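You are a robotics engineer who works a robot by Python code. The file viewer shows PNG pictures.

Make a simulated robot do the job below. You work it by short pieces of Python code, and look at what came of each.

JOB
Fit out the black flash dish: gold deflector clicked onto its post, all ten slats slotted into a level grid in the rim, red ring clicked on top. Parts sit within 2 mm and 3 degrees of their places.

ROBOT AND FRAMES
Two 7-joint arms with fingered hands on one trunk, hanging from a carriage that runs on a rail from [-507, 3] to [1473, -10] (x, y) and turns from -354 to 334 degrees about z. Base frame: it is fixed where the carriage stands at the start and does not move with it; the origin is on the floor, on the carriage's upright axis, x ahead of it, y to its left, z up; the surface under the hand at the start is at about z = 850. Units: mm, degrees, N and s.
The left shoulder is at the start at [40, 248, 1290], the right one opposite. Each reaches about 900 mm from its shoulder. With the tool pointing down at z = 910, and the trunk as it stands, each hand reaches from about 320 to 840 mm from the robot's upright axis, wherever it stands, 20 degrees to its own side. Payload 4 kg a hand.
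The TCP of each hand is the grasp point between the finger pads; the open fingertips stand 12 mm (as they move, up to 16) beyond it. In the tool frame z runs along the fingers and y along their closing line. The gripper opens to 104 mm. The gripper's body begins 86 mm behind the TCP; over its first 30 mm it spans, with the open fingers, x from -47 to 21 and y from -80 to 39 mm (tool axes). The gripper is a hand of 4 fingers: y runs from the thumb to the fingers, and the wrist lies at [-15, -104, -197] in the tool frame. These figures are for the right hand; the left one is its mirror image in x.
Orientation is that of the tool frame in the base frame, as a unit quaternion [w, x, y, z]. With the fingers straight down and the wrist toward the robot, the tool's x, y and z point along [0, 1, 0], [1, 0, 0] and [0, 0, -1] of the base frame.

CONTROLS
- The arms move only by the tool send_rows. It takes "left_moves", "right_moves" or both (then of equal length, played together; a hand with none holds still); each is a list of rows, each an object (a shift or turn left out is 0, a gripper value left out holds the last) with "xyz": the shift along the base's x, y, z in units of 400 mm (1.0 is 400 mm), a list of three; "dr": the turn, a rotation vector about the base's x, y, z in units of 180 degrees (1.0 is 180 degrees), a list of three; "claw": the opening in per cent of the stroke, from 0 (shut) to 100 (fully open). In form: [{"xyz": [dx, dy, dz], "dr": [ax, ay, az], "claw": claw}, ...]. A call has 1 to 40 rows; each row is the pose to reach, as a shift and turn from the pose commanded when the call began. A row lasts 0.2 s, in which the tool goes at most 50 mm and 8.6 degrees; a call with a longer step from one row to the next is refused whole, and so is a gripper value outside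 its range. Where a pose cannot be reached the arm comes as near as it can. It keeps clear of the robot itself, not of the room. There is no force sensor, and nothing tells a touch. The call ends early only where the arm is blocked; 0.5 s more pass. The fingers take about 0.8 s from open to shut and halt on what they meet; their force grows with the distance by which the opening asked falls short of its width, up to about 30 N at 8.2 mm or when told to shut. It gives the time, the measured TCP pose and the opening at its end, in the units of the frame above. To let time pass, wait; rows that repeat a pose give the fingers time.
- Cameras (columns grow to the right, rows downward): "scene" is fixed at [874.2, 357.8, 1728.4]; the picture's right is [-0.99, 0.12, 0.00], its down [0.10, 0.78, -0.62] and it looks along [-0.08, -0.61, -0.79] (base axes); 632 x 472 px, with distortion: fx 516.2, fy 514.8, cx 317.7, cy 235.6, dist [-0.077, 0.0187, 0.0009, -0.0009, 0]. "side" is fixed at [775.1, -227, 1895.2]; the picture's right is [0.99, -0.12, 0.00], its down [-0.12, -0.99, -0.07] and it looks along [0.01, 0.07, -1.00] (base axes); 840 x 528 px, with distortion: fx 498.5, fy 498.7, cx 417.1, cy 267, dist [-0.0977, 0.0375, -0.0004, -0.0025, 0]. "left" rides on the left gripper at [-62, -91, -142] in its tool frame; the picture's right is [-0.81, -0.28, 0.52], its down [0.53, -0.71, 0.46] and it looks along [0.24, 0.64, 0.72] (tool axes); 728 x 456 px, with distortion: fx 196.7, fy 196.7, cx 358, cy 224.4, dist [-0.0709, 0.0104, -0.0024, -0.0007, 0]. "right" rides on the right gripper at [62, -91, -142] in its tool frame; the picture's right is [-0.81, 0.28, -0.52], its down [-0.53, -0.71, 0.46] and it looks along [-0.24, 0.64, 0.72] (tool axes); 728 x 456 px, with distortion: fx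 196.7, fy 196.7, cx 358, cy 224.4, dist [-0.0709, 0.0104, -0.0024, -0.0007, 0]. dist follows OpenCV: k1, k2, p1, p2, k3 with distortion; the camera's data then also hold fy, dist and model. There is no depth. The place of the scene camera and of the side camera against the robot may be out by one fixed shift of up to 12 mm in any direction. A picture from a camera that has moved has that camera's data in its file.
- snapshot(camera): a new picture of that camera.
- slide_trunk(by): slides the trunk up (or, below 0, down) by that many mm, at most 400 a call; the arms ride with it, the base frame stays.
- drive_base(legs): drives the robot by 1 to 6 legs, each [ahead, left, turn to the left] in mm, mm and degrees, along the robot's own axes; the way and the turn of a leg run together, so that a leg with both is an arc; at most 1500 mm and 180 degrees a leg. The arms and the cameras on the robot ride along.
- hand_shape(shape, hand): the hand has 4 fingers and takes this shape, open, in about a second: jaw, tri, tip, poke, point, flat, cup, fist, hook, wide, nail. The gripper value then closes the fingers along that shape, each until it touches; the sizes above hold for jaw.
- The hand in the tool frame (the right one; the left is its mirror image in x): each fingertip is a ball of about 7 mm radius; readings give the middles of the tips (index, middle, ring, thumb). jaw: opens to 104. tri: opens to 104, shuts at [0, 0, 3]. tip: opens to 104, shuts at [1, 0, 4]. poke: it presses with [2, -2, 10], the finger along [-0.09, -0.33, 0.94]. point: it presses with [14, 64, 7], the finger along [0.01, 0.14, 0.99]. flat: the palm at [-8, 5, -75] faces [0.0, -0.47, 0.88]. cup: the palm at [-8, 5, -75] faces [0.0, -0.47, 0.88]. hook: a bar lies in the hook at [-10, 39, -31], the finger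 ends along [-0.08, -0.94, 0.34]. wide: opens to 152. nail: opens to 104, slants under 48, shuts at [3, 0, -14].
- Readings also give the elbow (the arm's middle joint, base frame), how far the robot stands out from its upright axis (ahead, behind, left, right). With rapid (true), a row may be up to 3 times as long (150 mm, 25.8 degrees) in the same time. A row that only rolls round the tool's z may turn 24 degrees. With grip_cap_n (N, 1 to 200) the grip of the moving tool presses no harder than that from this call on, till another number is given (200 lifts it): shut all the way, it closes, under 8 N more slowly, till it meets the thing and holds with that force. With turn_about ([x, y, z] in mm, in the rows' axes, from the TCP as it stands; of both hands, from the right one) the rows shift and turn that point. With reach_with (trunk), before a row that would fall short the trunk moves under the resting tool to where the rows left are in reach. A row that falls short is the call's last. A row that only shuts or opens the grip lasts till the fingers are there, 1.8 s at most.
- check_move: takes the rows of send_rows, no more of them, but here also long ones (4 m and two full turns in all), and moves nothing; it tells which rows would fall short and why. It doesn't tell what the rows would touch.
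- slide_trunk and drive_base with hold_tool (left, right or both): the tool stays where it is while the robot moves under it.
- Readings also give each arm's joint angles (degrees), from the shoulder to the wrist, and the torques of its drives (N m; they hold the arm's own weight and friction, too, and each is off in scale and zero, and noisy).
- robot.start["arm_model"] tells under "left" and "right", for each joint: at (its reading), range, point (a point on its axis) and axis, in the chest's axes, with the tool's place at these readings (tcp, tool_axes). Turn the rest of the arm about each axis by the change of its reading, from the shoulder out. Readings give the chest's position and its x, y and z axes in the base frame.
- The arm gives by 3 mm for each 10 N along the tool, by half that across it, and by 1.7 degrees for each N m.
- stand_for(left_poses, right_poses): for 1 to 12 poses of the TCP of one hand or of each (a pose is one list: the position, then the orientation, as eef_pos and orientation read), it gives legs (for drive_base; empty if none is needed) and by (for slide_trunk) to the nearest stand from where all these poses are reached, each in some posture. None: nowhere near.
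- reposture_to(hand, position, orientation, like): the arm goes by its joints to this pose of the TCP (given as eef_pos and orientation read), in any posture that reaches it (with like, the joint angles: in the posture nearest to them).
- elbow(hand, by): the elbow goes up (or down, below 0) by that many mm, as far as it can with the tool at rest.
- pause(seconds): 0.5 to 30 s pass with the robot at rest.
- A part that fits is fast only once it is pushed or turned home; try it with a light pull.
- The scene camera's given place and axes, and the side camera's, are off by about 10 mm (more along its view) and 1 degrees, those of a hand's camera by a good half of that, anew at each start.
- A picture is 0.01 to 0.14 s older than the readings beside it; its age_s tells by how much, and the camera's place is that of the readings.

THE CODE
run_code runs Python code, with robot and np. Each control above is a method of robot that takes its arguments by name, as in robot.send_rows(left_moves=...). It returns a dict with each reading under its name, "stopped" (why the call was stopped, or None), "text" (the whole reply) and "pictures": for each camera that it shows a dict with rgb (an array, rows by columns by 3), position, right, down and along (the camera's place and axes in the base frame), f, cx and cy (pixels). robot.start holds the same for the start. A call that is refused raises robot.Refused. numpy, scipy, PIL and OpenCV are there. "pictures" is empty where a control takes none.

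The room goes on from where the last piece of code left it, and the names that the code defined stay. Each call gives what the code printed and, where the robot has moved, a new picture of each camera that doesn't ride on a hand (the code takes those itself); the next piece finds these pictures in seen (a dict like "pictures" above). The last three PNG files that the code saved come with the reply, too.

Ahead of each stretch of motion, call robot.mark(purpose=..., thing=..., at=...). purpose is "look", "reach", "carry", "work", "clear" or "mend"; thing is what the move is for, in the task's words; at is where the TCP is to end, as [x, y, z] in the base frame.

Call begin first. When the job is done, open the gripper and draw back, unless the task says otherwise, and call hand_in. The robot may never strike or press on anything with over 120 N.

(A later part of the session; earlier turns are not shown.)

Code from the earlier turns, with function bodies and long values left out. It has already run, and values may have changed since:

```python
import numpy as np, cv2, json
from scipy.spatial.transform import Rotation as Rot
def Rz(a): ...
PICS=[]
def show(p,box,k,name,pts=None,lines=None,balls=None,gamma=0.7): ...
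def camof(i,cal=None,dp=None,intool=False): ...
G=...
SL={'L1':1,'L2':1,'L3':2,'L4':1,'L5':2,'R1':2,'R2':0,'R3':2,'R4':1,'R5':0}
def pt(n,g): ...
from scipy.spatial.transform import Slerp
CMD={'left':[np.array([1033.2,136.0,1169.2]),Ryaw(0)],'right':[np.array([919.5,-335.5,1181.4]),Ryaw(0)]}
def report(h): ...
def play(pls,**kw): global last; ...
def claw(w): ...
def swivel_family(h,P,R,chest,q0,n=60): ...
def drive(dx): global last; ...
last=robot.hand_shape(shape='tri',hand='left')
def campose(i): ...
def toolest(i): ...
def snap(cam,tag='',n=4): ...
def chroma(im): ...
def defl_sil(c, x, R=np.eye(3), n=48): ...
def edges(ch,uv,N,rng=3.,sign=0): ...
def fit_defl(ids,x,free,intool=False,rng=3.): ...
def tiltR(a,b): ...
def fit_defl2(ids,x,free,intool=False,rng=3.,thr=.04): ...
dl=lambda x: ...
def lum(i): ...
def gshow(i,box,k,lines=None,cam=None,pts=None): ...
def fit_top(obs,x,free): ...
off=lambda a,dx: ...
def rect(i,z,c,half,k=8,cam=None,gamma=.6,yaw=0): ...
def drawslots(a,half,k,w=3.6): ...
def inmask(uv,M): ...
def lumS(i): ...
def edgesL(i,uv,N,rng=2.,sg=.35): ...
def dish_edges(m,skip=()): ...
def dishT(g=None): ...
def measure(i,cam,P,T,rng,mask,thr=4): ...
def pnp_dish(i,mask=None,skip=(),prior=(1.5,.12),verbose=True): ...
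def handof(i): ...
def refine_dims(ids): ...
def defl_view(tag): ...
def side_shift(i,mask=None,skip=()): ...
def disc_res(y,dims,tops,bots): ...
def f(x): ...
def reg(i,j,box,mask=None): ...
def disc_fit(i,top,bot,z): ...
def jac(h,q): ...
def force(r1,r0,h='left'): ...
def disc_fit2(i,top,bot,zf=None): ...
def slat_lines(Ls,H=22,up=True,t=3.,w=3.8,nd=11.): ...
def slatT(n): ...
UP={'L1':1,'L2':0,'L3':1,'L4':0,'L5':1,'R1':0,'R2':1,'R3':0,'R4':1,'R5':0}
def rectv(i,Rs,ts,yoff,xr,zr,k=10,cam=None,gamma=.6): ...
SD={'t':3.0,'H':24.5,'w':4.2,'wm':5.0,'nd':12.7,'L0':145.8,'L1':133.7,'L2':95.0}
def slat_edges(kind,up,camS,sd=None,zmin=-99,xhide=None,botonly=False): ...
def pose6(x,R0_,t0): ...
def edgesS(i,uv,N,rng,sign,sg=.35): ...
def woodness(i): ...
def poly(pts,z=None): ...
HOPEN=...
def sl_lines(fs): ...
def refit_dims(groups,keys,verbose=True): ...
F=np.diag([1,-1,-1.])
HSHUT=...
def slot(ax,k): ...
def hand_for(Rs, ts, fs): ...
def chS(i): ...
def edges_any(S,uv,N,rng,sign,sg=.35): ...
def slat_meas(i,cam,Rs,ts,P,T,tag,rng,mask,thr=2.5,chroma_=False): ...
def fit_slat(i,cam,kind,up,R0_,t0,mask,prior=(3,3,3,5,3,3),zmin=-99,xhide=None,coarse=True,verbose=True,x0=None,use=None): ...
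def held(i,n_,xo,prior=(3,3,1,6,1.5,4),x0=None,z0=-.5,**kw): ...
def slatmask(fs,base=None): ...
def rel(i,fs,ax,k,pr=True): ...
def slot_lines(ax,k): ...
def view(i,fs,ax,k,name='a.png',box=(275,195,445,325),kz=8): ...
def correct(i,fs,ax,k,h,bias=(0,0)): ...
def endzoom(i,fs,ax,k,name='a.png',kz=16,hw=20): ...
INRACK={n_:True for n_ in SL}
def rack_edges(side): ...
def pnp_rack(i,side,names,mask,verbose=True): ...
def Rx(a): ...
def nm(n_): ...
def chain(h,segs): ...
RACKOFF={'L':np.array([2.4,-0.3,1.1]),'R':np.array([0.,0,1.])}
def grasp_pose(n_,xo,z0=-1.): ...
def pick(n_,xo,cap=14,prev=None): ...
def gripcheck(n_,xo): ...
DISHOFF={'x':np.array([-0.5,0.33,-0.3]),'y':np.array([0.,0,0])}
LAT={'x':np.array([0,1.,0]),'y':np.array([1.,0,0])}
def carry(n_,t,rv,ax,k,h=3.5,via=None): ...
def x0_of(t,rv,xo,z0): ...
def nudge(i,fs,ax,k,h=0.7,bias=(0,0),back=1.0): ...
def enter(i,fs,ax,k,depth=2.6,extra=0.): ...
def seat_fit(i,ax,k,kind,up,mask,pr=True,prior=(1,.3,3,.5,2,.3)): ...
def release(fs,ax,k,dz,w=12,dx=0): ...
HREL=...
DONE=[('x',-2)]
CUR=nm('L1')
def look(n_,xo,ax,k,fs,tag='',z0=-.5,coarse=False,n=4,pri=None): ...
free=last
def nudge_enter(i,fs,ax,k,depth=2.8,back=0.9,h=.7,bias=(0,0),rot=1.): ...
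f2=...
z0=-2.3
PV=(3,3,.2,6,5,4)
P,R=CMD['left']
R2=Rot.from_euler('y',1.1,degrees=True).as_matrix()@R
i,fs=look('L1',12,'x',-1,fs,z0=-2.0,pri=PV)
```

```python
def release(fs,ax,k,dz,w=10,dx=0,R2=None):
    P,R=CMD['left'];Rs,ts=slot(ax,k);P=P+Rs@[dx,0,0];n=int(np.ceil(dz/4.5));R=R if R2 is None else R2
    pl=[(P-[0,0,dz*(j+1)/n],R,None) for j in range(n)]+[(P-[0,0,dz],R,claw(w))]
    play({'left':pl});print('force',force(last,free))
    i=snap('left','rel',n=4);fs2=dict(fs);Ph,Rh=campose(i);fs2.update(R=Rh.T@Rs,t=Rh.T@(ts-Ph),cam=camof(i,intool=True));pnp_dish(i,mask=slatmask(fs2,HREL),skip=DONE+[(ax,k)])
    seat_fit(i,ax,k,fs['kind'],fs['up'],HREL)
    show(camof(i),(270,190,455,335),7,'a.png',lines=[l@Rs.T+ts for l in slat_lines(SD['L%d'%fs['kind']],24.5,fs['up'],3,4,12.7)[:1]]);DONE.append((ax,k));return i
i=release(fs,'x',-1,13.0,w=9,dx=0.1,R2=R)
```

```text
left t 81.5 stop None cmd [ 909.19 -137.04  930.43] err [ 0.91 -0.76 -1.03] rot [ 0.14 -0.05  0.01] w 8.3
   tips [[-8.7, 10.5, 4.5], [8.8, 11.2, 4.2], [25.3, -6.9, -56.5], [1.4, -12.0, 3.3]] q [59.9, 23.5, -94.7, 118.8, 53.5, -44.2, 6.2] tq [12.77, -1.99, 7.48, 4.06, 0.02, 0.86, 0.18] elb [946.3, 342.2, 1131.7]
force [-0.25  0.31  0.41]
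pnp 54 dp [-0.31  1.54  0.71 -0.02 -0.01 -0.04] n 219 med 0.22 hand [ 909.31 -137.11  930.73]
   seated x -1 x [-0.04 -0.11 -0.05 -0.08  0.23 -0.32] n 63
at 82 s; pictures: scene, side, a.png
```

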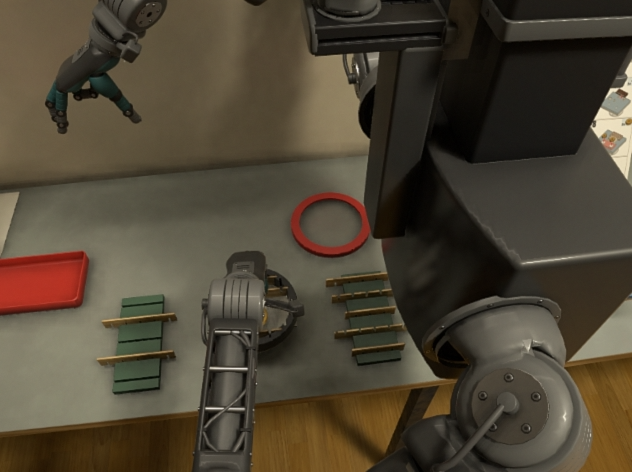

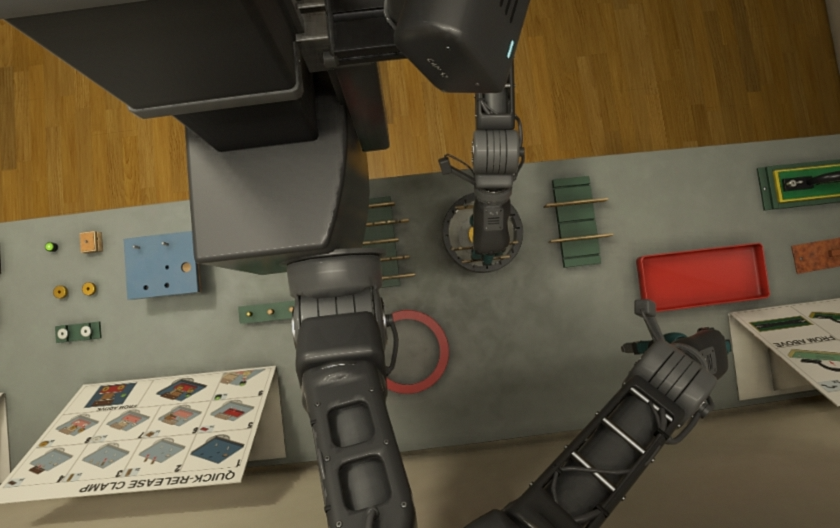

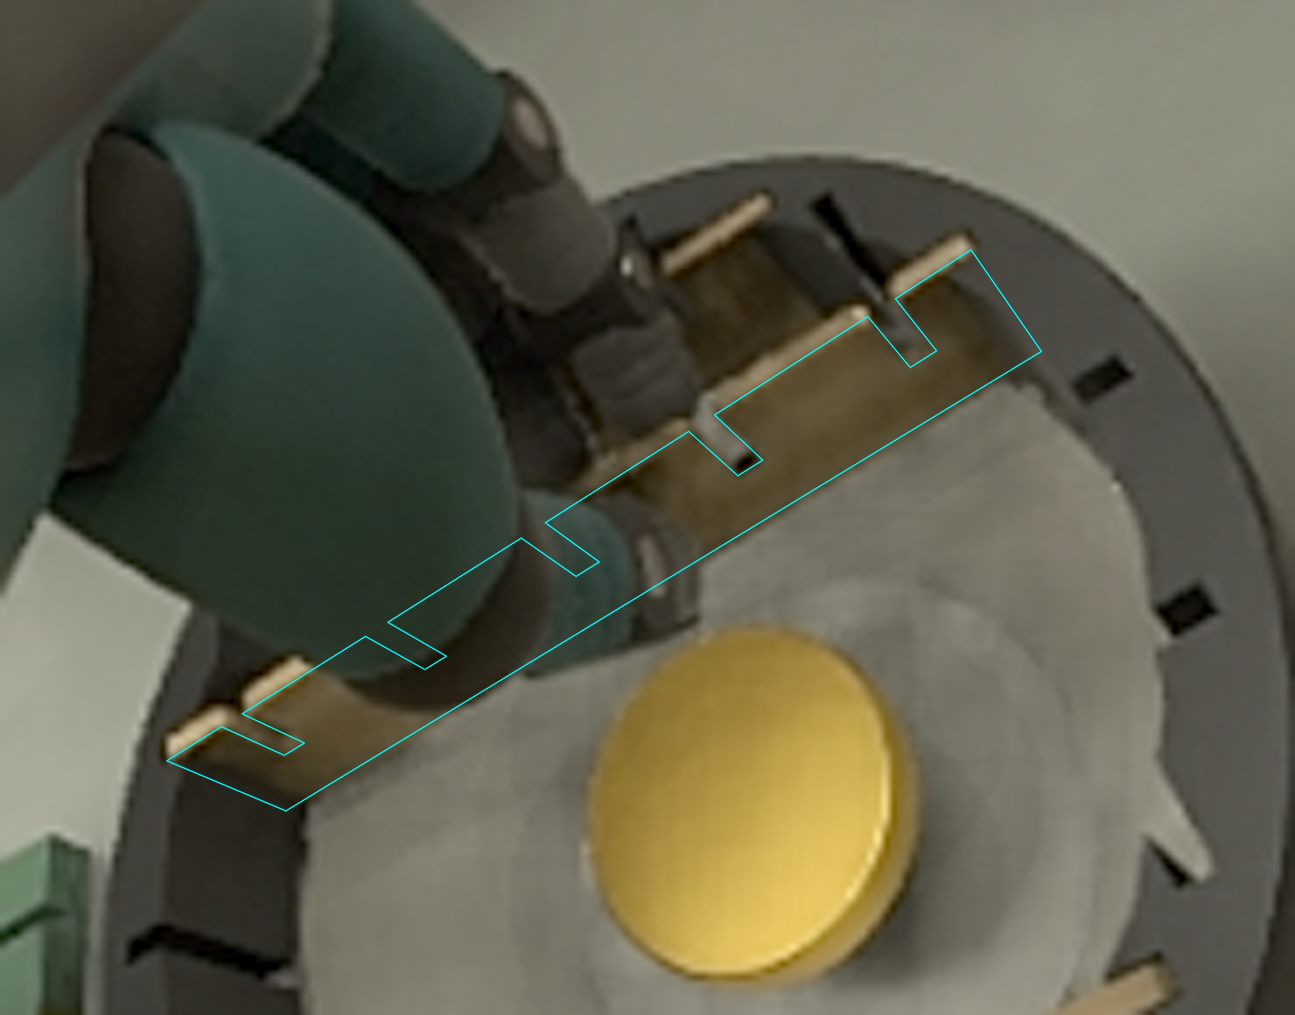

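```python
P,R=CMD['left']
robot.mark(purpose='clear',thing=CUR,at=[float(v) for v in P+[0,0,38]])
play({'left':[(P+[0,0,8],R,None),(P+[0,0,24],R,None),(P+[0,0,38],R,claw(17))]})
Pg,Rg=grasp_pose('R4',13.5)
robot.mark(purpose='reach',thing=nm('R4'),at=[float(v) for v in Pg])
drive(-215)
i=snap('left','B-R4',n=3);print(i,campose(i)[0]-CMD['left'][0])
show(camof(i),(0,0,728,456),2,'a.png',pts=[pt(n_+e,G) for n_ in('R1','R2','R3','R4','R5') for e in 'ab'],gamma=.8);
```

```text
left t 82.5 stop None cmd [ 909.19 -137.04  968.43] err [ 1.11 -1.36 -1.33] rot [ 0.14 -0.05  0.01] w 16.0
   tips [[-9.2, 15.4, 4.3], [8.2, 15.4, 4.4], [25.1, -6.9, -55.2], [-0.4, -16.1, 2.7]] q [62.8, 23.6, -91.8, 122.1, 56.7, -47.6, 7.9] tq [13.3, -1.56, 7.61, 3.6, 0.08, 0.82, 0.14] elb [953.8, 342.6, 1148.6]
shift [-221.13    1.13    0.  ] [420.2, -3.3, -0.1] [419.6, -3.1, 1289.9] [[1.0, -0.003, -0.0002], [0.003, 1.0, 0.0001], [0.0002, -0.0001, 1.0]]
left t 84.5 stop None cmd [ 688.06 -135.91  968.43] err [ 0.14 -1.69 -0.83] rot [ 0.14 -0.06 -0.11] w 16.5
   tips [[-9.2, 15.4, 4.3], [8.2, 15.4, 4.4], [25.1, -6.9, -55.2], [-0.5, -16.8, 3.0]] q [62.8, 23.6, -91.8, 122.0, 56.7, -47.6, 7.9] tq [13.1, -1.94, 7.71, 3.58, -0.04, 0.89, 0.18] elb [734.1, 345.3, 1145.9]
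right t 84.5 stop None cmd [ 913.17 -336.7  1181.4 ] err [-0.17  0.7  -0.3 ] rot [ 0.    0.   -0.16] w 101.9
   tips [[8.3, 57.9, 3.1], [-8.6, 59.5, 4.2], [-25.4, -7.3, -55.6], [0.0, -60.3, 1.8]] q [-5.5, 135.8, 2.3, 123.3, 98.7, -33.2, 48.0] tq [10.6, 10.71, 6.32, -4.75, -0.28, 0.67, 0.03] elb [510.0, -475.5, 1518.2]
55 [ 0.37 -0.71 -2.69]
at 84 s; pictures: scene, side, a.png
```

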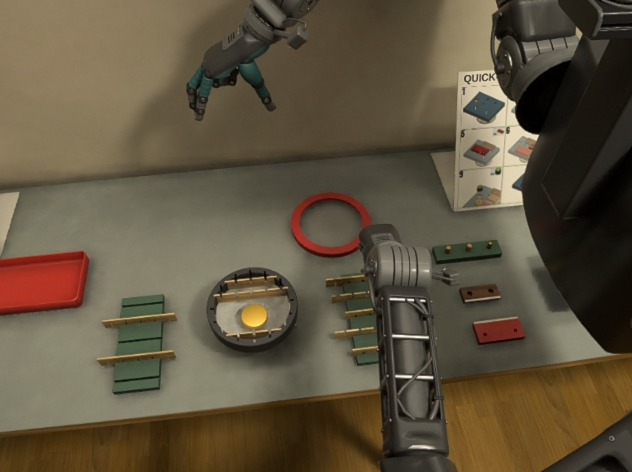

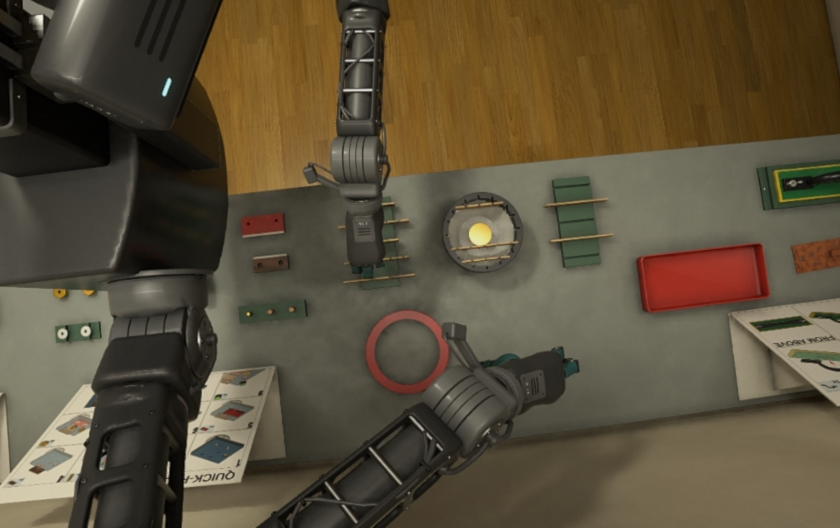

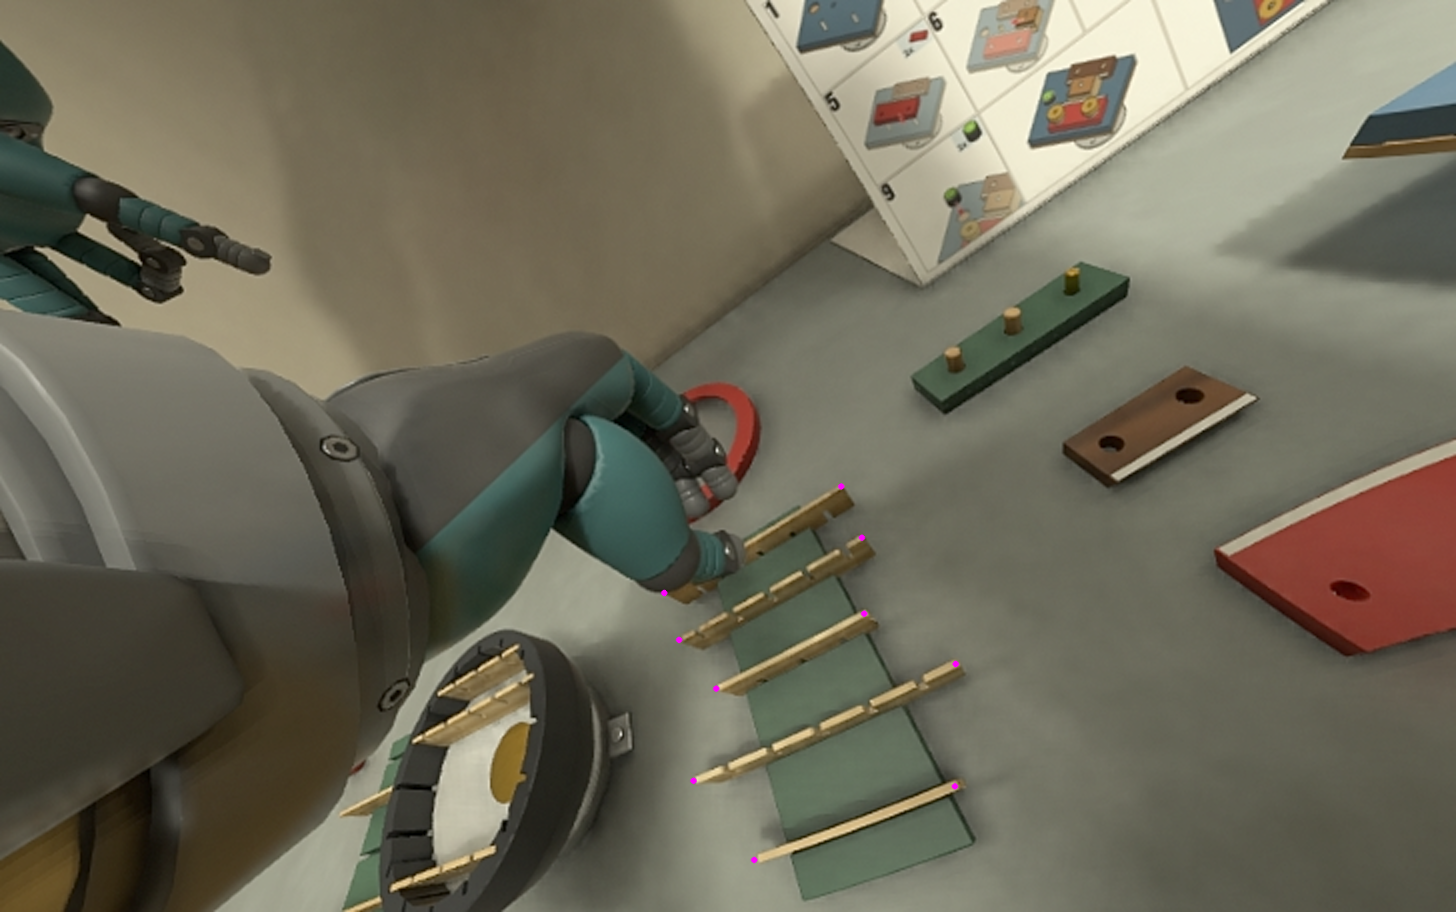

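```python
PICS[55]['dp']=np.r_[CMD['left'][0]+[-0.2,-0.3,-0.4]-campose(55)[0],0,0,0]
FR={}
for n_ in('R1','R2','R3','R4','R5'):
    print(n_,end=' ');FR[n_]=fit_slat(55,camof(55),SL[n_],UP[n_],*slatT(n_),HOPEN,prior=(2,2,.5,1.5,.3,.5),zmin=-17,xhide=47,coarse=False)
m_=np.median([f_['x'] for f_ in FR.values()],0);print(m_)
RACKOFF['R']=np.array([m_[0]+0.3,m_[1]+0.2,0.0]);ROLL=8.;YAW0=1.5
def grasp_pose(n_,xo,z0=-1.):
    Rs,ts=slatT(n_);Ph,Rh=hand_for(Rs,ts,dict(R=F@Rz(YAW0)@Rx(ROLL),t=np.array([xo,0.8-xo*np.radians(YAW0),z0])));return Ph+RACKOFF[n_[0]],Rh
print(grasp_pose('R4',13.5))
```

```text
R1 slat [-1.14  0.31 -0.14 -0.33  0.05  0.09] sd [0.38 0.02 0.51 0.27 0.3  0.04] n/med {0: (61, 0.07), 1: (61, 0.08), 3: (18, 0.09), 4: (3, 0.07)}
R2 slat [-1.8   0.14  0.81 -1.93 -0.38  0.26] sd [0.1  0.07 0.34 0.22 0.29 0.06] n/med {0: (65, 0.08), 1: (65, 0.07), 2: (31, 0.58), 3: (18, 0.33), 4: (6, 0.2), 5: (20, 0.21)}
R3 slat [-0.95 -0.31  0.21  0.87 -0.16  0.17] sd [0.22 0.16 0.44 0.83 0.33 0.14] n/med {0: (61, 0.08), 1: (61, 0.08), 3: (18, 0.19), 4: (3, 0.09)}
R4 slat [-1.3  -0.16  0.92  1.2   0.05  0.14] sd [0.17 0.27 0.5  0.36 0.23 0.13] n/med {0: (57, 0.06), 1: (57, 0.08), 2: (23, 0.32), 3: (18, 0.25), 4: (3, 0.62), 5: (20, 0.19)}
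R5 slat [-1.37 -0.57  0.71  1.65 -0.21  0.38] sd [0.15 0.49 0.68 0.43 0.33 0.24] n/med {0: (49, 0.1), 1: (49, 0.07), 2: (20, 0.09), 3: (13, 0.07), 4: (3, 0.16)}
[-1.3  -0.16  0.71  0.87 -0.16  0.17]
(array([ 692.88, -137.37,  878.91]), array([[ 1.  , -0.03, -0.  ],
       [-0.03, -0.99, -0.14],
       [ 0.  ,  0.14, -0.99]]))
at 84 s; pictures: none, as the robot has not moved
```

```python
RACKOFF['R']=np.array([-1.0,0.2,0.6]);CUR=nm('R4')
Pg,Rg=grasp_pose('R4',13.5);robot.mark(purpose='reach',thing=CUR,at=[float(v) for v in Pg])
pl=chain('left',[([(Pg+[0,0,18],Rg,claw(17))],dict(step=30)),[(Pg+[0,0,9],Rg,claw(15)),(Pg+[0,0,3],Rg,claw(15)),(Pg,Rg,claw(15)),(Pg,Rg,0)]])
play({'left':pl},grip_cap_n=14)
def gripcheck(n_,xo):
    i=snap('left','grip-'+n_,n=3);side=n_[0];PICS[i]['dp']=np.r_[CMD['left'][0]-RACKOFF[side]-campose(i)[0],0,0,0];Ph,Rh=handof(i);cw=camof(i);zs=[]
    for k in INRACK:
        if INRACK[k] and k[0]==side and k!=n_ and 0<int(n_[1])-int(k[1])<=2:
            f_=fit_slat(i,cw,SL[k],UP[k],*slatT(k),HSHUT,prior=(2,3,2,1.5,.3,.5),zmin=-17,xhide=47,coarse=True,verbose=False);zs.append((k,f_['x'][:3].round(2),int(f_['ok'].sum())))
    print('neighbours',zs)
    Rs,ts=slatT(n_);fw=fit_slat(i,cw,SL[n_],UP[n_],Rs,ts,HSHUT,prior=(3,3,.4 if SL[n_]==2 else 1.5,5,.2,1.5),zmin=-17,xhide=47,coarse=True)
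    t=Rh.T@(fw['t']-Ph);rv=np.degrees(Rot.from_matrix(F.T@Rh.T@fw['R']).as_rotvec());print('in tool',t,rv)
    show(cw,(270,185,450,330),7,'a.png',lines=sl_lines(fw));return i,fw,t,rv
i,fw,t,rv=gripcheck('R4',13.5)
```

```text
left t 87.8 stop None cmd [ 692.88 -137.21  879.51] err [ 2.22 -0.39 -2.11] rot [-0.14  0.06 -0.23] w 0.0
   tips [[-8.9, 6.9, 3.5], [9.2, 6.1, 3.7], [25.4, -7.5, -63.4], [0.1, -6.1, 3.2]] q [55.3, 22.8, -97.0, 112.9, 50.1, -39.8, 3.0] tq [12.89, -3.03, 7.16, 4.6, 0.13, 1.01, 0.1] elb [713.0, 340.0, 1108.4]
neighbours [('R2', array([-0.66, -0.22,  0.  ]), 198), ('R3', array([-0.64,  0.22,  1.32]), 143)]
slat [ 0.48  0.46  0.99 -0.92  0.14  0.87] sd [0.1  0.28 0.3  0.32 0.22 0.19] n/med {0: (27, 0.09), 1: (32, 0.08), 2: (22, 0.11), 3: (18, 0.16), 4: (6, 0.06), 5: (8, 0.2)}
in tool [13.97  0.06 -2.03] [7.2  0.24 2.63]
at 88 s; pictures: scene, side, a.png
```

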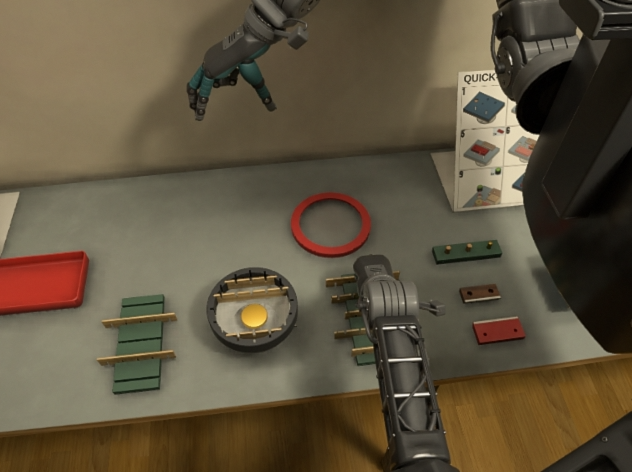

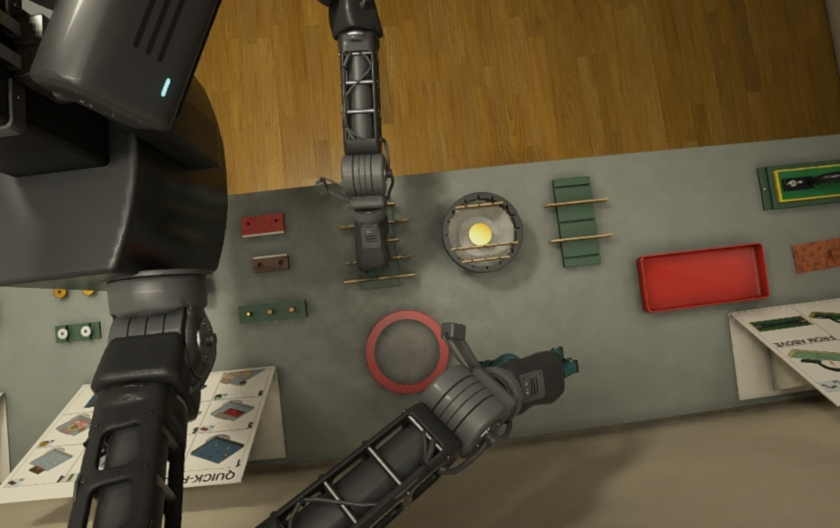

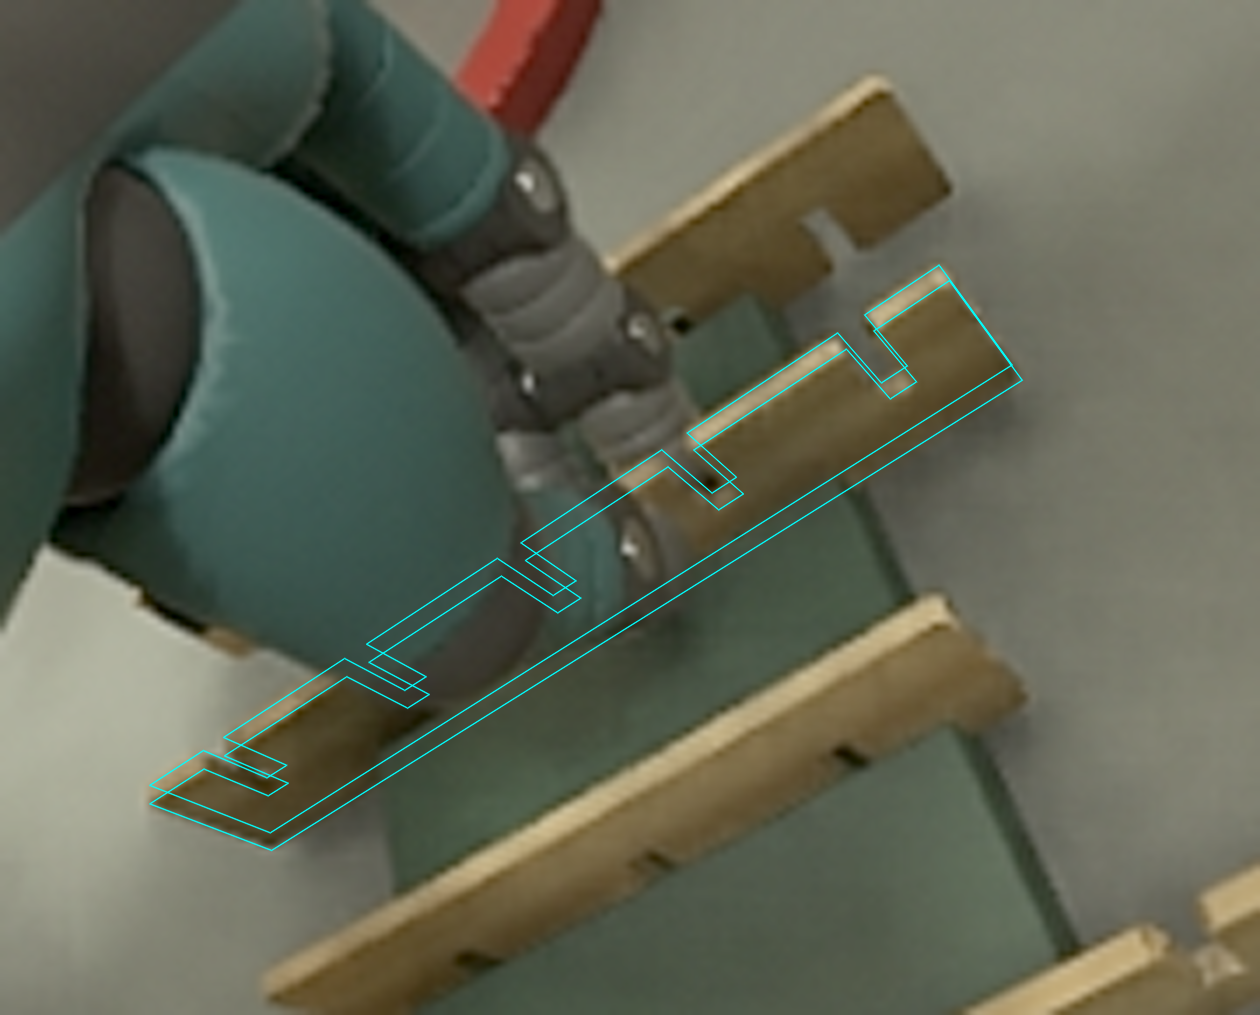

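```python
z0=-1.8;t[2]=z0;t[1]+=.15;DISHOFF['x']=np.array([-0.8,-0.3,-1.3])
carry('R4',t,rv,'x',1)
i,fs=look('R4',14,'x',1,dict(x=x0_of(t,rv,14,z0)),z0=z0,coarse=True);view(i,fs,'x',1,box=(270,190,455,335),kz=7);
```

```text
left t 91.2 stop None cmd [908.66 -82.99 958.  ] err [-0.06 -0.81 -1.6 ] rot [-0.02  0.1  -0.1 ] w 0.0
   tips [[-8.9, 6.9, 3.5], [9.2, 6.1, 3.7], [26.2, -3.6, -66.2], [0.1, -6.1, 3.2]] q [67.0, 23.1, -82.8, 86.8, 95.9, -49.7, -40.8] tq [17.65, -1.69, 8.84, 2.7, 0.47, 0.64, 0.2] elb [748.1, 343.8, 1170.3]
slat [-0.27 -0.33  0.08  6.35  0.11  1.99] sd [0.12 0.12 0.16 0.21 0.18 0.13] n/med {0: (29, 0.12), 1: (31, 0.09), 2: (63, 0.1), 3: (18, 0.22), 4: (3, 0.2), 5: (8, 0.5)}
   in tool: top centre [13.73  0.03 -1.88] rot(slat axes) [6.35 0.11 1.99]
pnp 57 dp [0.43 0.16 0.65 0.   0.   0.07] n 183 med 0.24 hand [909.4  -83.   957.62]
   vs slot: bottom ends [[1.32, 0.84, 4.42], [1.31, -0.61, 4.46]] rot [-0.92 -0.01 -0.62] hand-cmd [ 0.75 -0.01 -0.38]
at 91 s; pictures: scene, side, a.png
```

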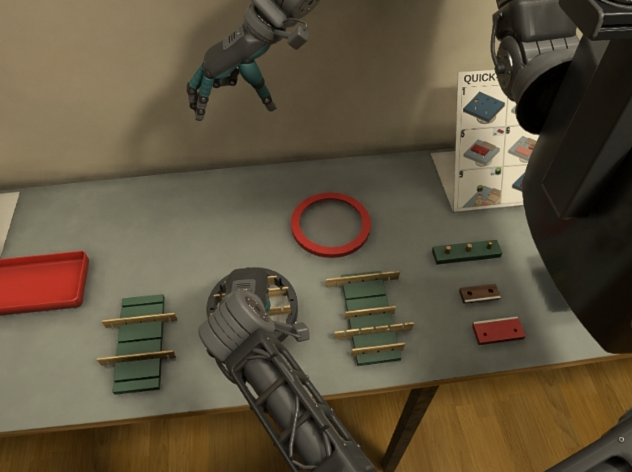

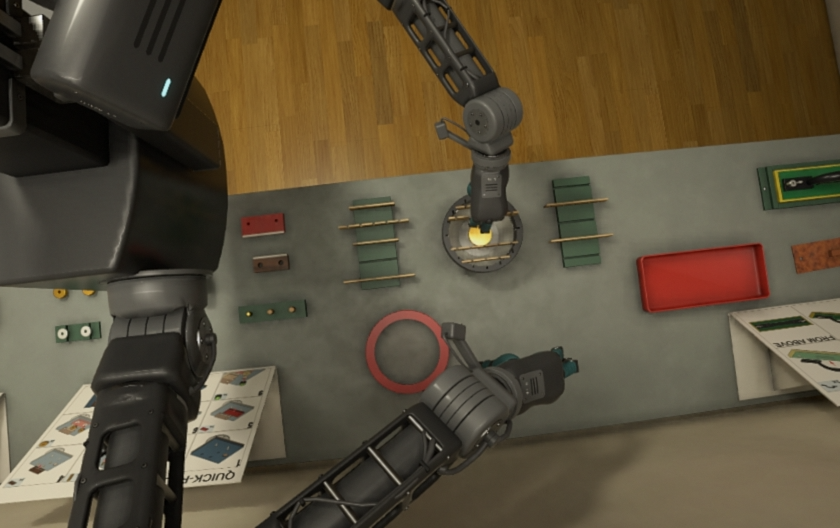

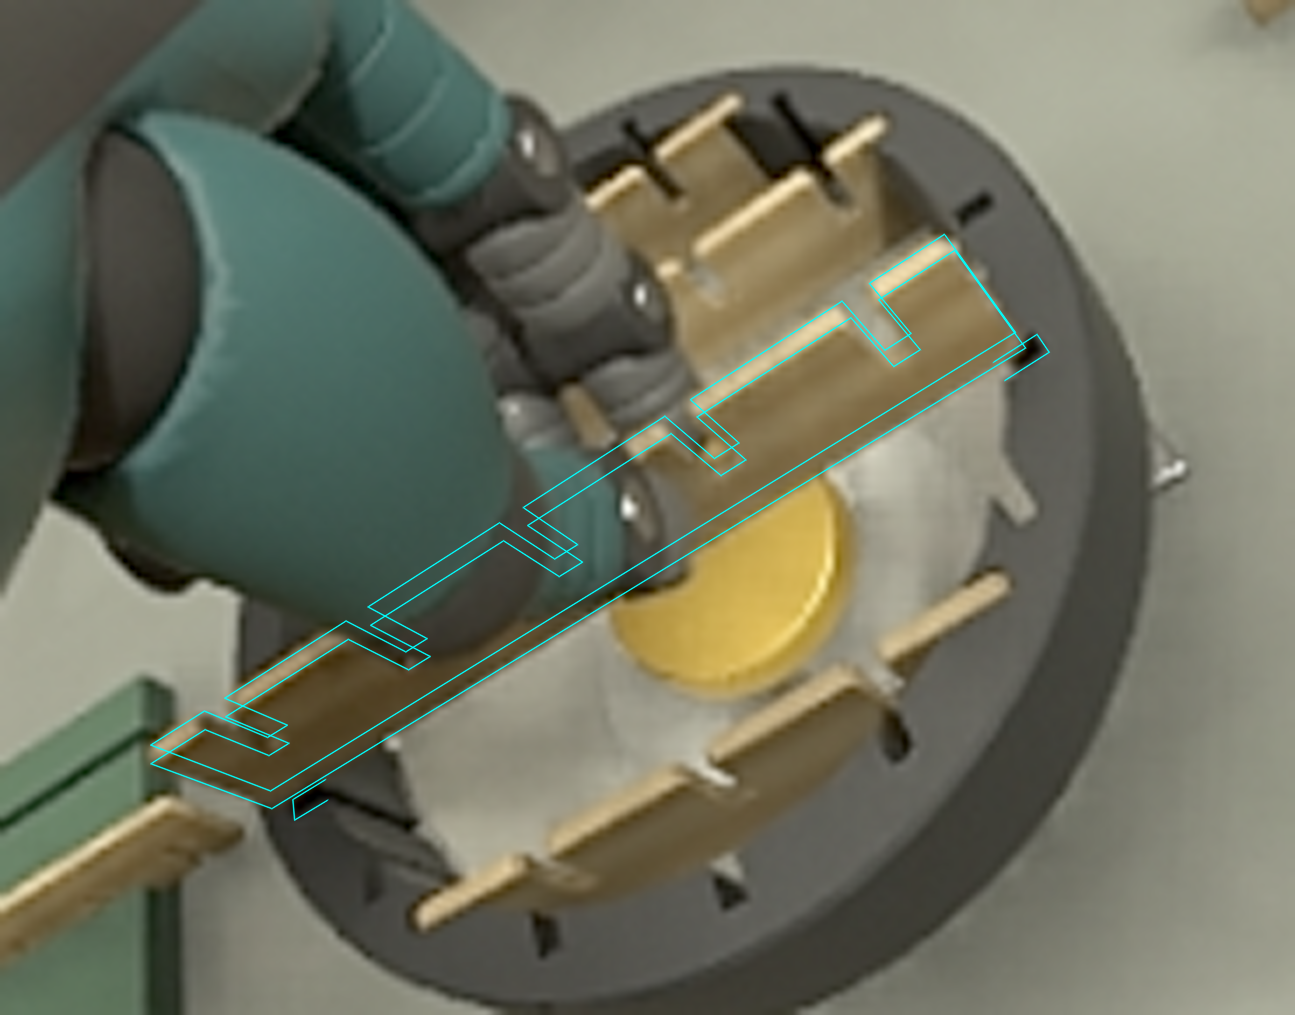

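```python
def nudge(i,fs,ax,k,h=0.9,bias=(0,0),back=0.7,up=2.4):
    P,R=correct(i,fs,ax,k,h,bias);print('nudge',P-CMD['left'][0],np.degrees(Rot.from_matrix(R@CMD['left'][1].T).as_rotvec()));la=LAT[ax]
    play({'left':[(P-la*back+[0,0,up+.3],R,None),(P+[0,0,up],R,None),(P+[0,0,up/2],R,None),(P,R,None)]})
def carry(n_,t,rv,ax,k,h=4.):
    fs0=dict(R=F@Rot.from_rotvec(np.radians(rv)).as_matrix(),t=np.array(t));Rs,ts=slot(ax,k)
    Ph,Rh=hand_for(Rs,ts+[0,0,SD['H']+h],fs0);Ph=Ph-DISHOFF[ax];P0,R0_=CMD['left'];INRACK[n_]=False
    robot.mark(purpose='carry',thing=nm(n_),at=[float(v) for v in Ph-[0,0,h+10]])
    u=(Ph-P0)*[1,1,0];d=np.linalg.norm(u);u/=d;la=LAT[ax]
    Rm=lambda f_:Slerp([0,1],Rot.from_matrix([R0_,Rh]))(f_).as_matrix()
    wps=[(P0+u*4+[0,0,48],R0_,None),(np.r_[(P0+u*min(45,d*.3))[:2],Ph[2]+16],Rm(.3),None),(Ph-u*20+[0,0,16],Rm(.95),None),(Ph-la*1.6+[0,0,6],Rh,None)]
    pl=chain('left',[[(P0+[0,0,z],R0_,None) for z in(4,12)],(wps,dict(step=34,blend=.7)),[(Ph-la*a+[0,0,b],Rh,None) for a,b in((.7,3.6),(0,2.4),(0,1.2),(0,0))]])
    play({'left':pl})
nudge(i,fs,'x',1,h=1.0);free=last
i,fs=look('R4',14,'x',1,fs,z0=z0)
```

```text
nudge [-1.32 -0.62 -3.43] [0.92 0.   0.62]
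left t 92.4 stop None cmd [907.33 -83.61 954.58] err [ 1.07 -0.39 -0.68] rot [ 0.09 -0.02 -0.37] w 0.0
   tips [[-8.9, 6.9, 3.5], [9.2, 6.1, 3.7], [26.2, -3.6, -66.2], [0.1, -6.1, 3.2]] q [67.3, 22.7, -83.6, 86.9, 94.6, -49.6, -39.1] tq [17.93, -1.82, 8.71, 2.48, 0.45, 0.68, 0.19] elb [747.8, 340.7, 1172.2]
slat [-0.25 -0.4   0.1   6.38 -0.16  1.93] sd [0.11 0.13 0.18 0.21 0.19 0.14] n/med {0: (28, 0.1), 1: (31, 0.1), 2: (59, 0.1), 3: (18, 0.14), 4: (3, 0.27), 5: (8, 0.28)}
   in tool: top centre [13.75  0.1  -1.9 ] rot(slat axes) [ 6.38 -0.16  1.93]
pnp 58 dp [-0.87  0.32  0.08  0.    0.   -0.14] n 185 med 0.21 hand [907.8  -84.08 953.84]
   vs slot: bottom ends [[-0.09, -0.14, 0.26], [-0.1, -1.01, 1.15]] rot [ 0.1  -0.38 -0.37] hand-cmd [ 0.47 -0.47 -0.74]
at 92 s; pictures: scene, side
```

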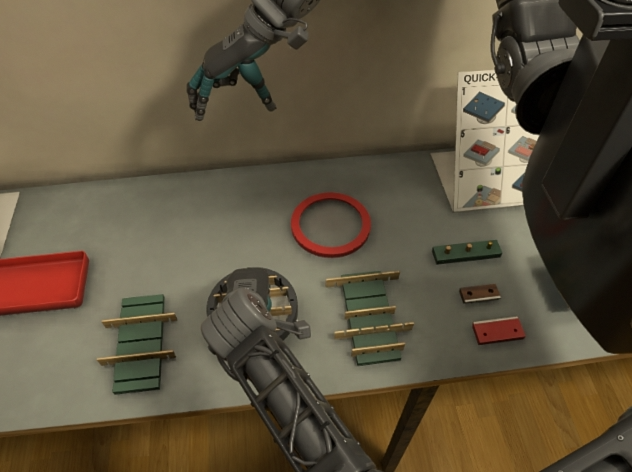

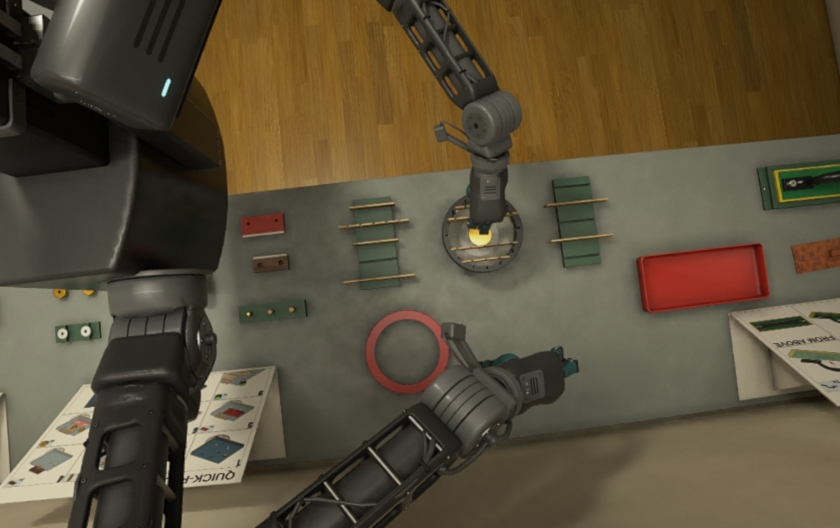

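```python
def enter(i,fs,ax,k,depth=2.6,bias=(0,0),usex=False):
    Rr,tr=rel(i,fs,ax,k,False);Rs,ts=slot(ax,k);b=Rr@[0,0,-SD['H']]+tr;P,R=CMD['left'];yaw=np.degrees(Rot.from_matrix(Rr).as_rotvec())[2]
    robot.mark(purpose='work',thing=CUR,at=[float(v) for v in P-[0,0,b[2]+20]])
    Ph,Rh=handof(i);ctr=Rs@b+ts;Rq=Rz(-yaw);P1=P+(Rq@(Ph-ctr)+ctr-Ph)+Rs@[(bias[0]-b[0])*usex,bias[1]-b[1],0];R1=Rq@R;h=b[2];print('enter shift',P1-P,'yaw',-yaw)
    pl=[(P1+[0,0,max(0,.7-h)],R1,None)]+[(P1-[0,0,(h+depth)*f_],R1,None) for f_ in(.15,.45,.75,1)]
    play({'left':pl});print('force',force(last,free))
PRI=(3,3,.1,6,.15,4)
fs=held(i,'R4',14,prior=PRI,x0=fs['x'],coarse=False,z0=z0);rel(i,fs,'x',1)
enter(i,fs,'x',1)
i,fs=look('R4',14,'x',1,fs,z0=z0,pri=PV);endzoom(i,fs,'x',1)
```

```text
slat [-0.21 -0.42  0.06  6.38 -0.1   1.9 ] sd [0.11 0.1  0.12 0.21 0.14 0.11] n/med {0: (28, 0.1), 1: (31, 0.09), 2: (59, 0.1), 3: (18, 0.16), 4: (3, 0.32), 5: (8, 0.28)}
   in tool: top centre [13.79  0.12 -1.86] rot(slat axes) [ 6.38 -0.1   1.9 ]
   vs slot: bottom ends [[-0.08, -0.12, 0.29], [-0.09, -1.08, 1.05]] rot [ 0.11 -0.33 -0.41] hand-cmd [ 0.47 -0.47 -0.74]
enter shift [0.  0.5 0. ] yaw 0.4095015393972884
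left t 93.7 stop None cmd [907.33 -83.11 951.31] err [ 0.47 -0.49  0.19] rot [-0.03 -0.1  -0.2 ] w 0.0
   tips [[-8.9, 6.9, 3.5], [9.2, 6.1, 3.7], [26.2, -3.6, -66.2], [-1.5, -5.8, 3.2]] q [67.0, 22.9, -83.7, 87.0, 94.1, -49.2, -38.6] tq [17.31, -0.92, 8.88, 2.94, 0.49, 0.68, 0.14] elb [749.3, 342.6, 1171.4]
force [-0.19  0.34  0.13]
slat [-0.39 -0.12  0.27  5.69  0.95  2.08] sd [0.11 0.24 0.34 0.23 0.28 0.2 ] n/med {0: (29, 0.11), 1: (32, 0.06), 2: (61, 0.09), 3: (17, 0.16), 4: (3, 0.23), 5: (8, 0.33)}
   in tool: top centre [13.61 -0.18 -2.07] rot(slat axes) [5.69 0.95 2.08]
pnp 59 dp [ 0.44  0.69 -0.12  0.05  0.01 -0.05] n 193 med 0.28 hand [908.2  -83.5  951.07]
   vs slot: bottom ends [[-0.31, -0.16, -1.05], [-0.32, 0.59, -2.81]] rot [-0.47  0.75  0.33] hand-cmd [ 0.87 -0.39 -0.24]
at 94 s; pictures: scene, side, a.png
```

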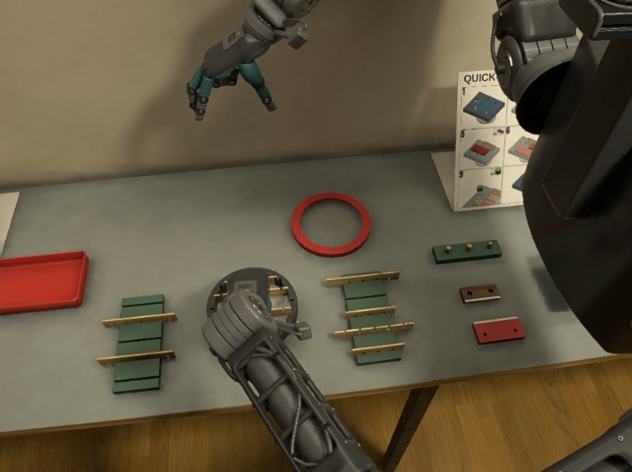

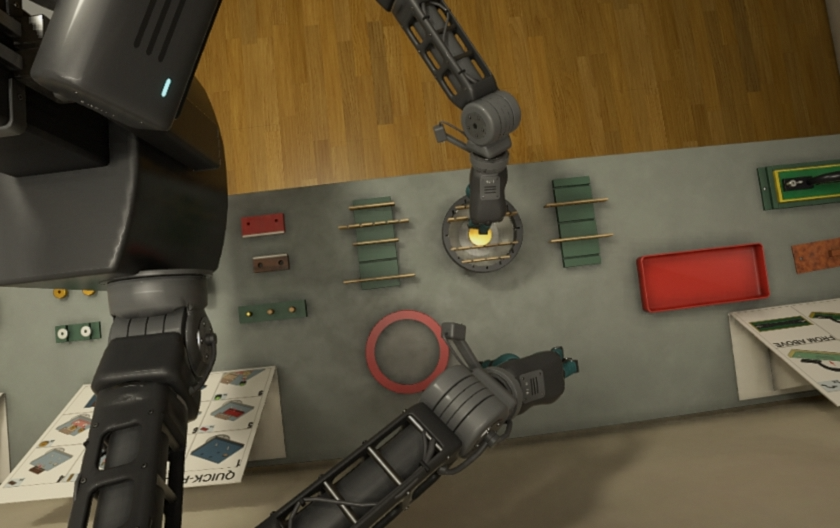

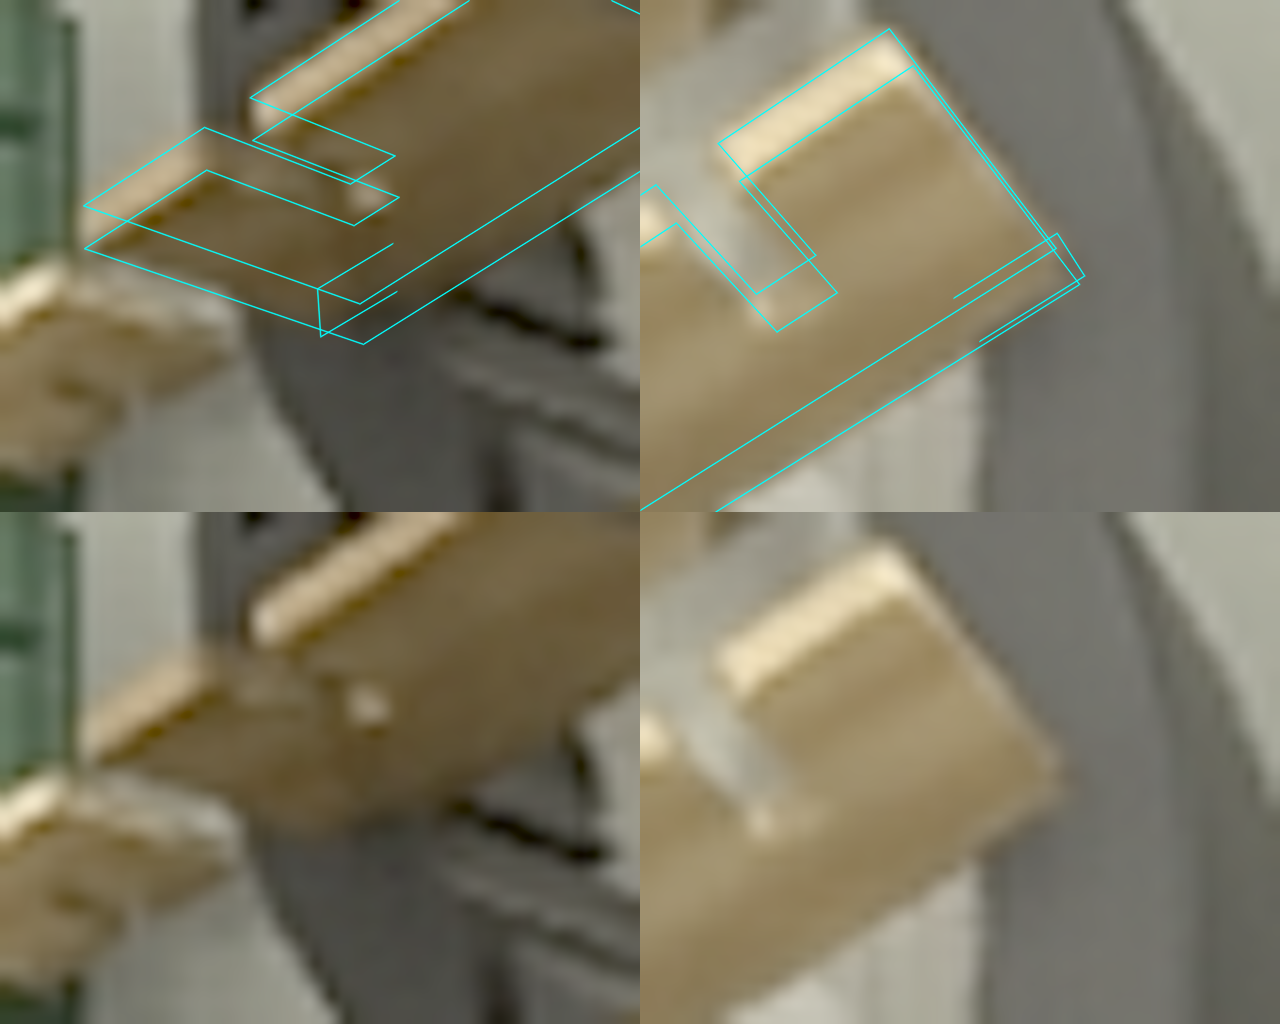

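```python
P,R=CMD['left']
play({'left':[(P+[0.1,0,-d],R,None) for d in(1.,2.,3.)]});print('force',force(last,free))
i,fs=look('R4',14,'x',1,fs,z0=z0,pri=PV)
```

```text
left t 94.5 stop None cmd [907.43 -83.11 948.31] err [ 1.07 -0.09 -1.31] rot [-0.03 -0.1  -0.2 ] w 0.0
   tips [[-8.9, 6.9, 3.5], [9.2, 6.1, 3.7], [26.2, -3.6, -66.2], [-1.5, -5.8, 3.2]] q [66.7, 22.8, -83.7, 86.8, 94.0, -49.0, -38.9] tq [17.85, -1.6, 8.57, 2.58, 0.42, 0.73, 0.15] elb [742.8, 342.7, 1170.5]
force [ 0.22 -0.19 -0.31]
slat [-0.38 -0.18  0.19  5.94  1.01  2.14] sd [0.11 0.19 0.27 0.22 0.27 0.19] n/med {0: (29, 0.11), 1: (32, 0.05), 2: (64, 0.09), 3: (16, 0.2), 4: (3, 0.25), 5: (8, 0.11)}
   in tool: top centre [13.62 -0.12 -1.99] rot(slat axes) [5.94 1.01 2.14]
pnp 60 dp [ 1.31  0.93 -0.13 -0.04  0.03 -0.07] n 195 med 0.21 hand [907.94 -83.39 947.78]
   vs slot: bottom ends [[-0.58, -0.04, -4.34], [-0.6, 0.7, -6.25]] rot [-0.27  0.82  0.32] hand-cmd [ 0.51 -0.27 -0.53]
at 94 s; pictures: scene, side
```

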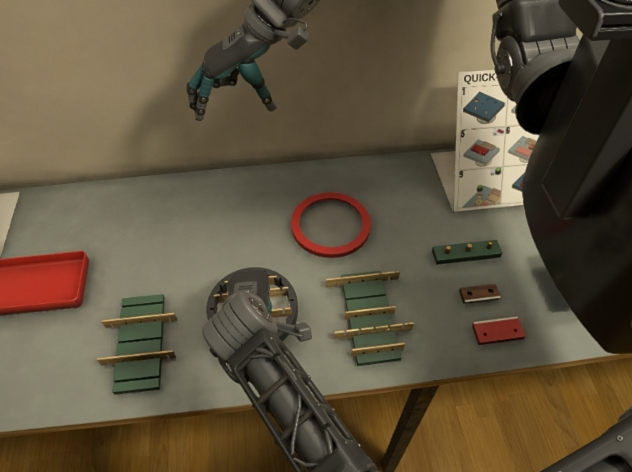

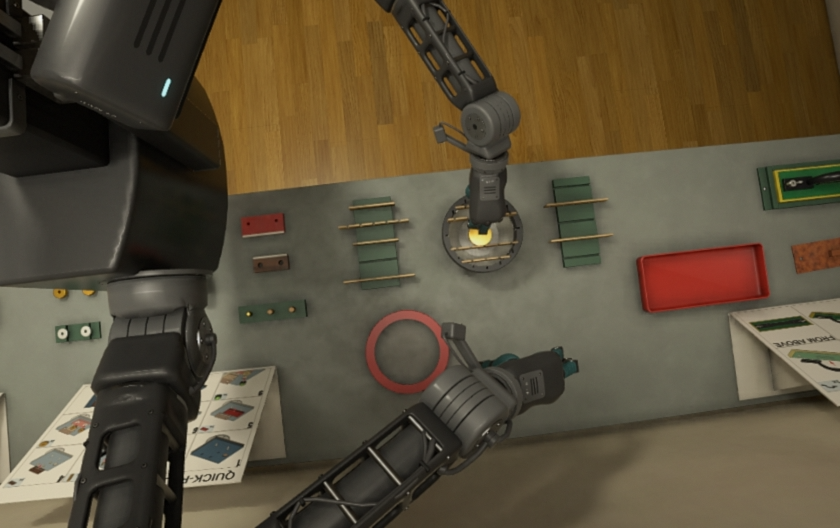

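```python
i=release(fs,'x',1,17.8,w=9,dx=0.2)
```

```text
left t 96.5 stop None cmd [907.63 -83.11 930.51] err [-0.13 -1.59 -1.21] rot [-0.03 -0.1  -0.2 ] w 8.4
   tips [[-7.3, 10.8, 3.7], [9.3, 10.8, 4.8], [25.5, -6.9, -56.2], [-0.6, -11.7, 3.0]] q [65.9, 22.3, -85.2, 85.1, 94.5, -47.3, -40.6] tq [17.92, -1.39, 8.52, 2.77, 0.45, 0.65, 0.2] elb [745.9, 340.9, 1163.4]
force [-0.23  0.34  0.15]
pnp 61 dp [ 0.05 -0.02  0.62  0.1  -0.01  0.  ] n 189 med 0.27 hand [908.19 -83.86 929.9 ]
   seated x 1 x [ 0.28 -0.95 -0.91 -0.01  0.1  -0.17] n 63
at 97 s; pictures: scene, side, a.png
```

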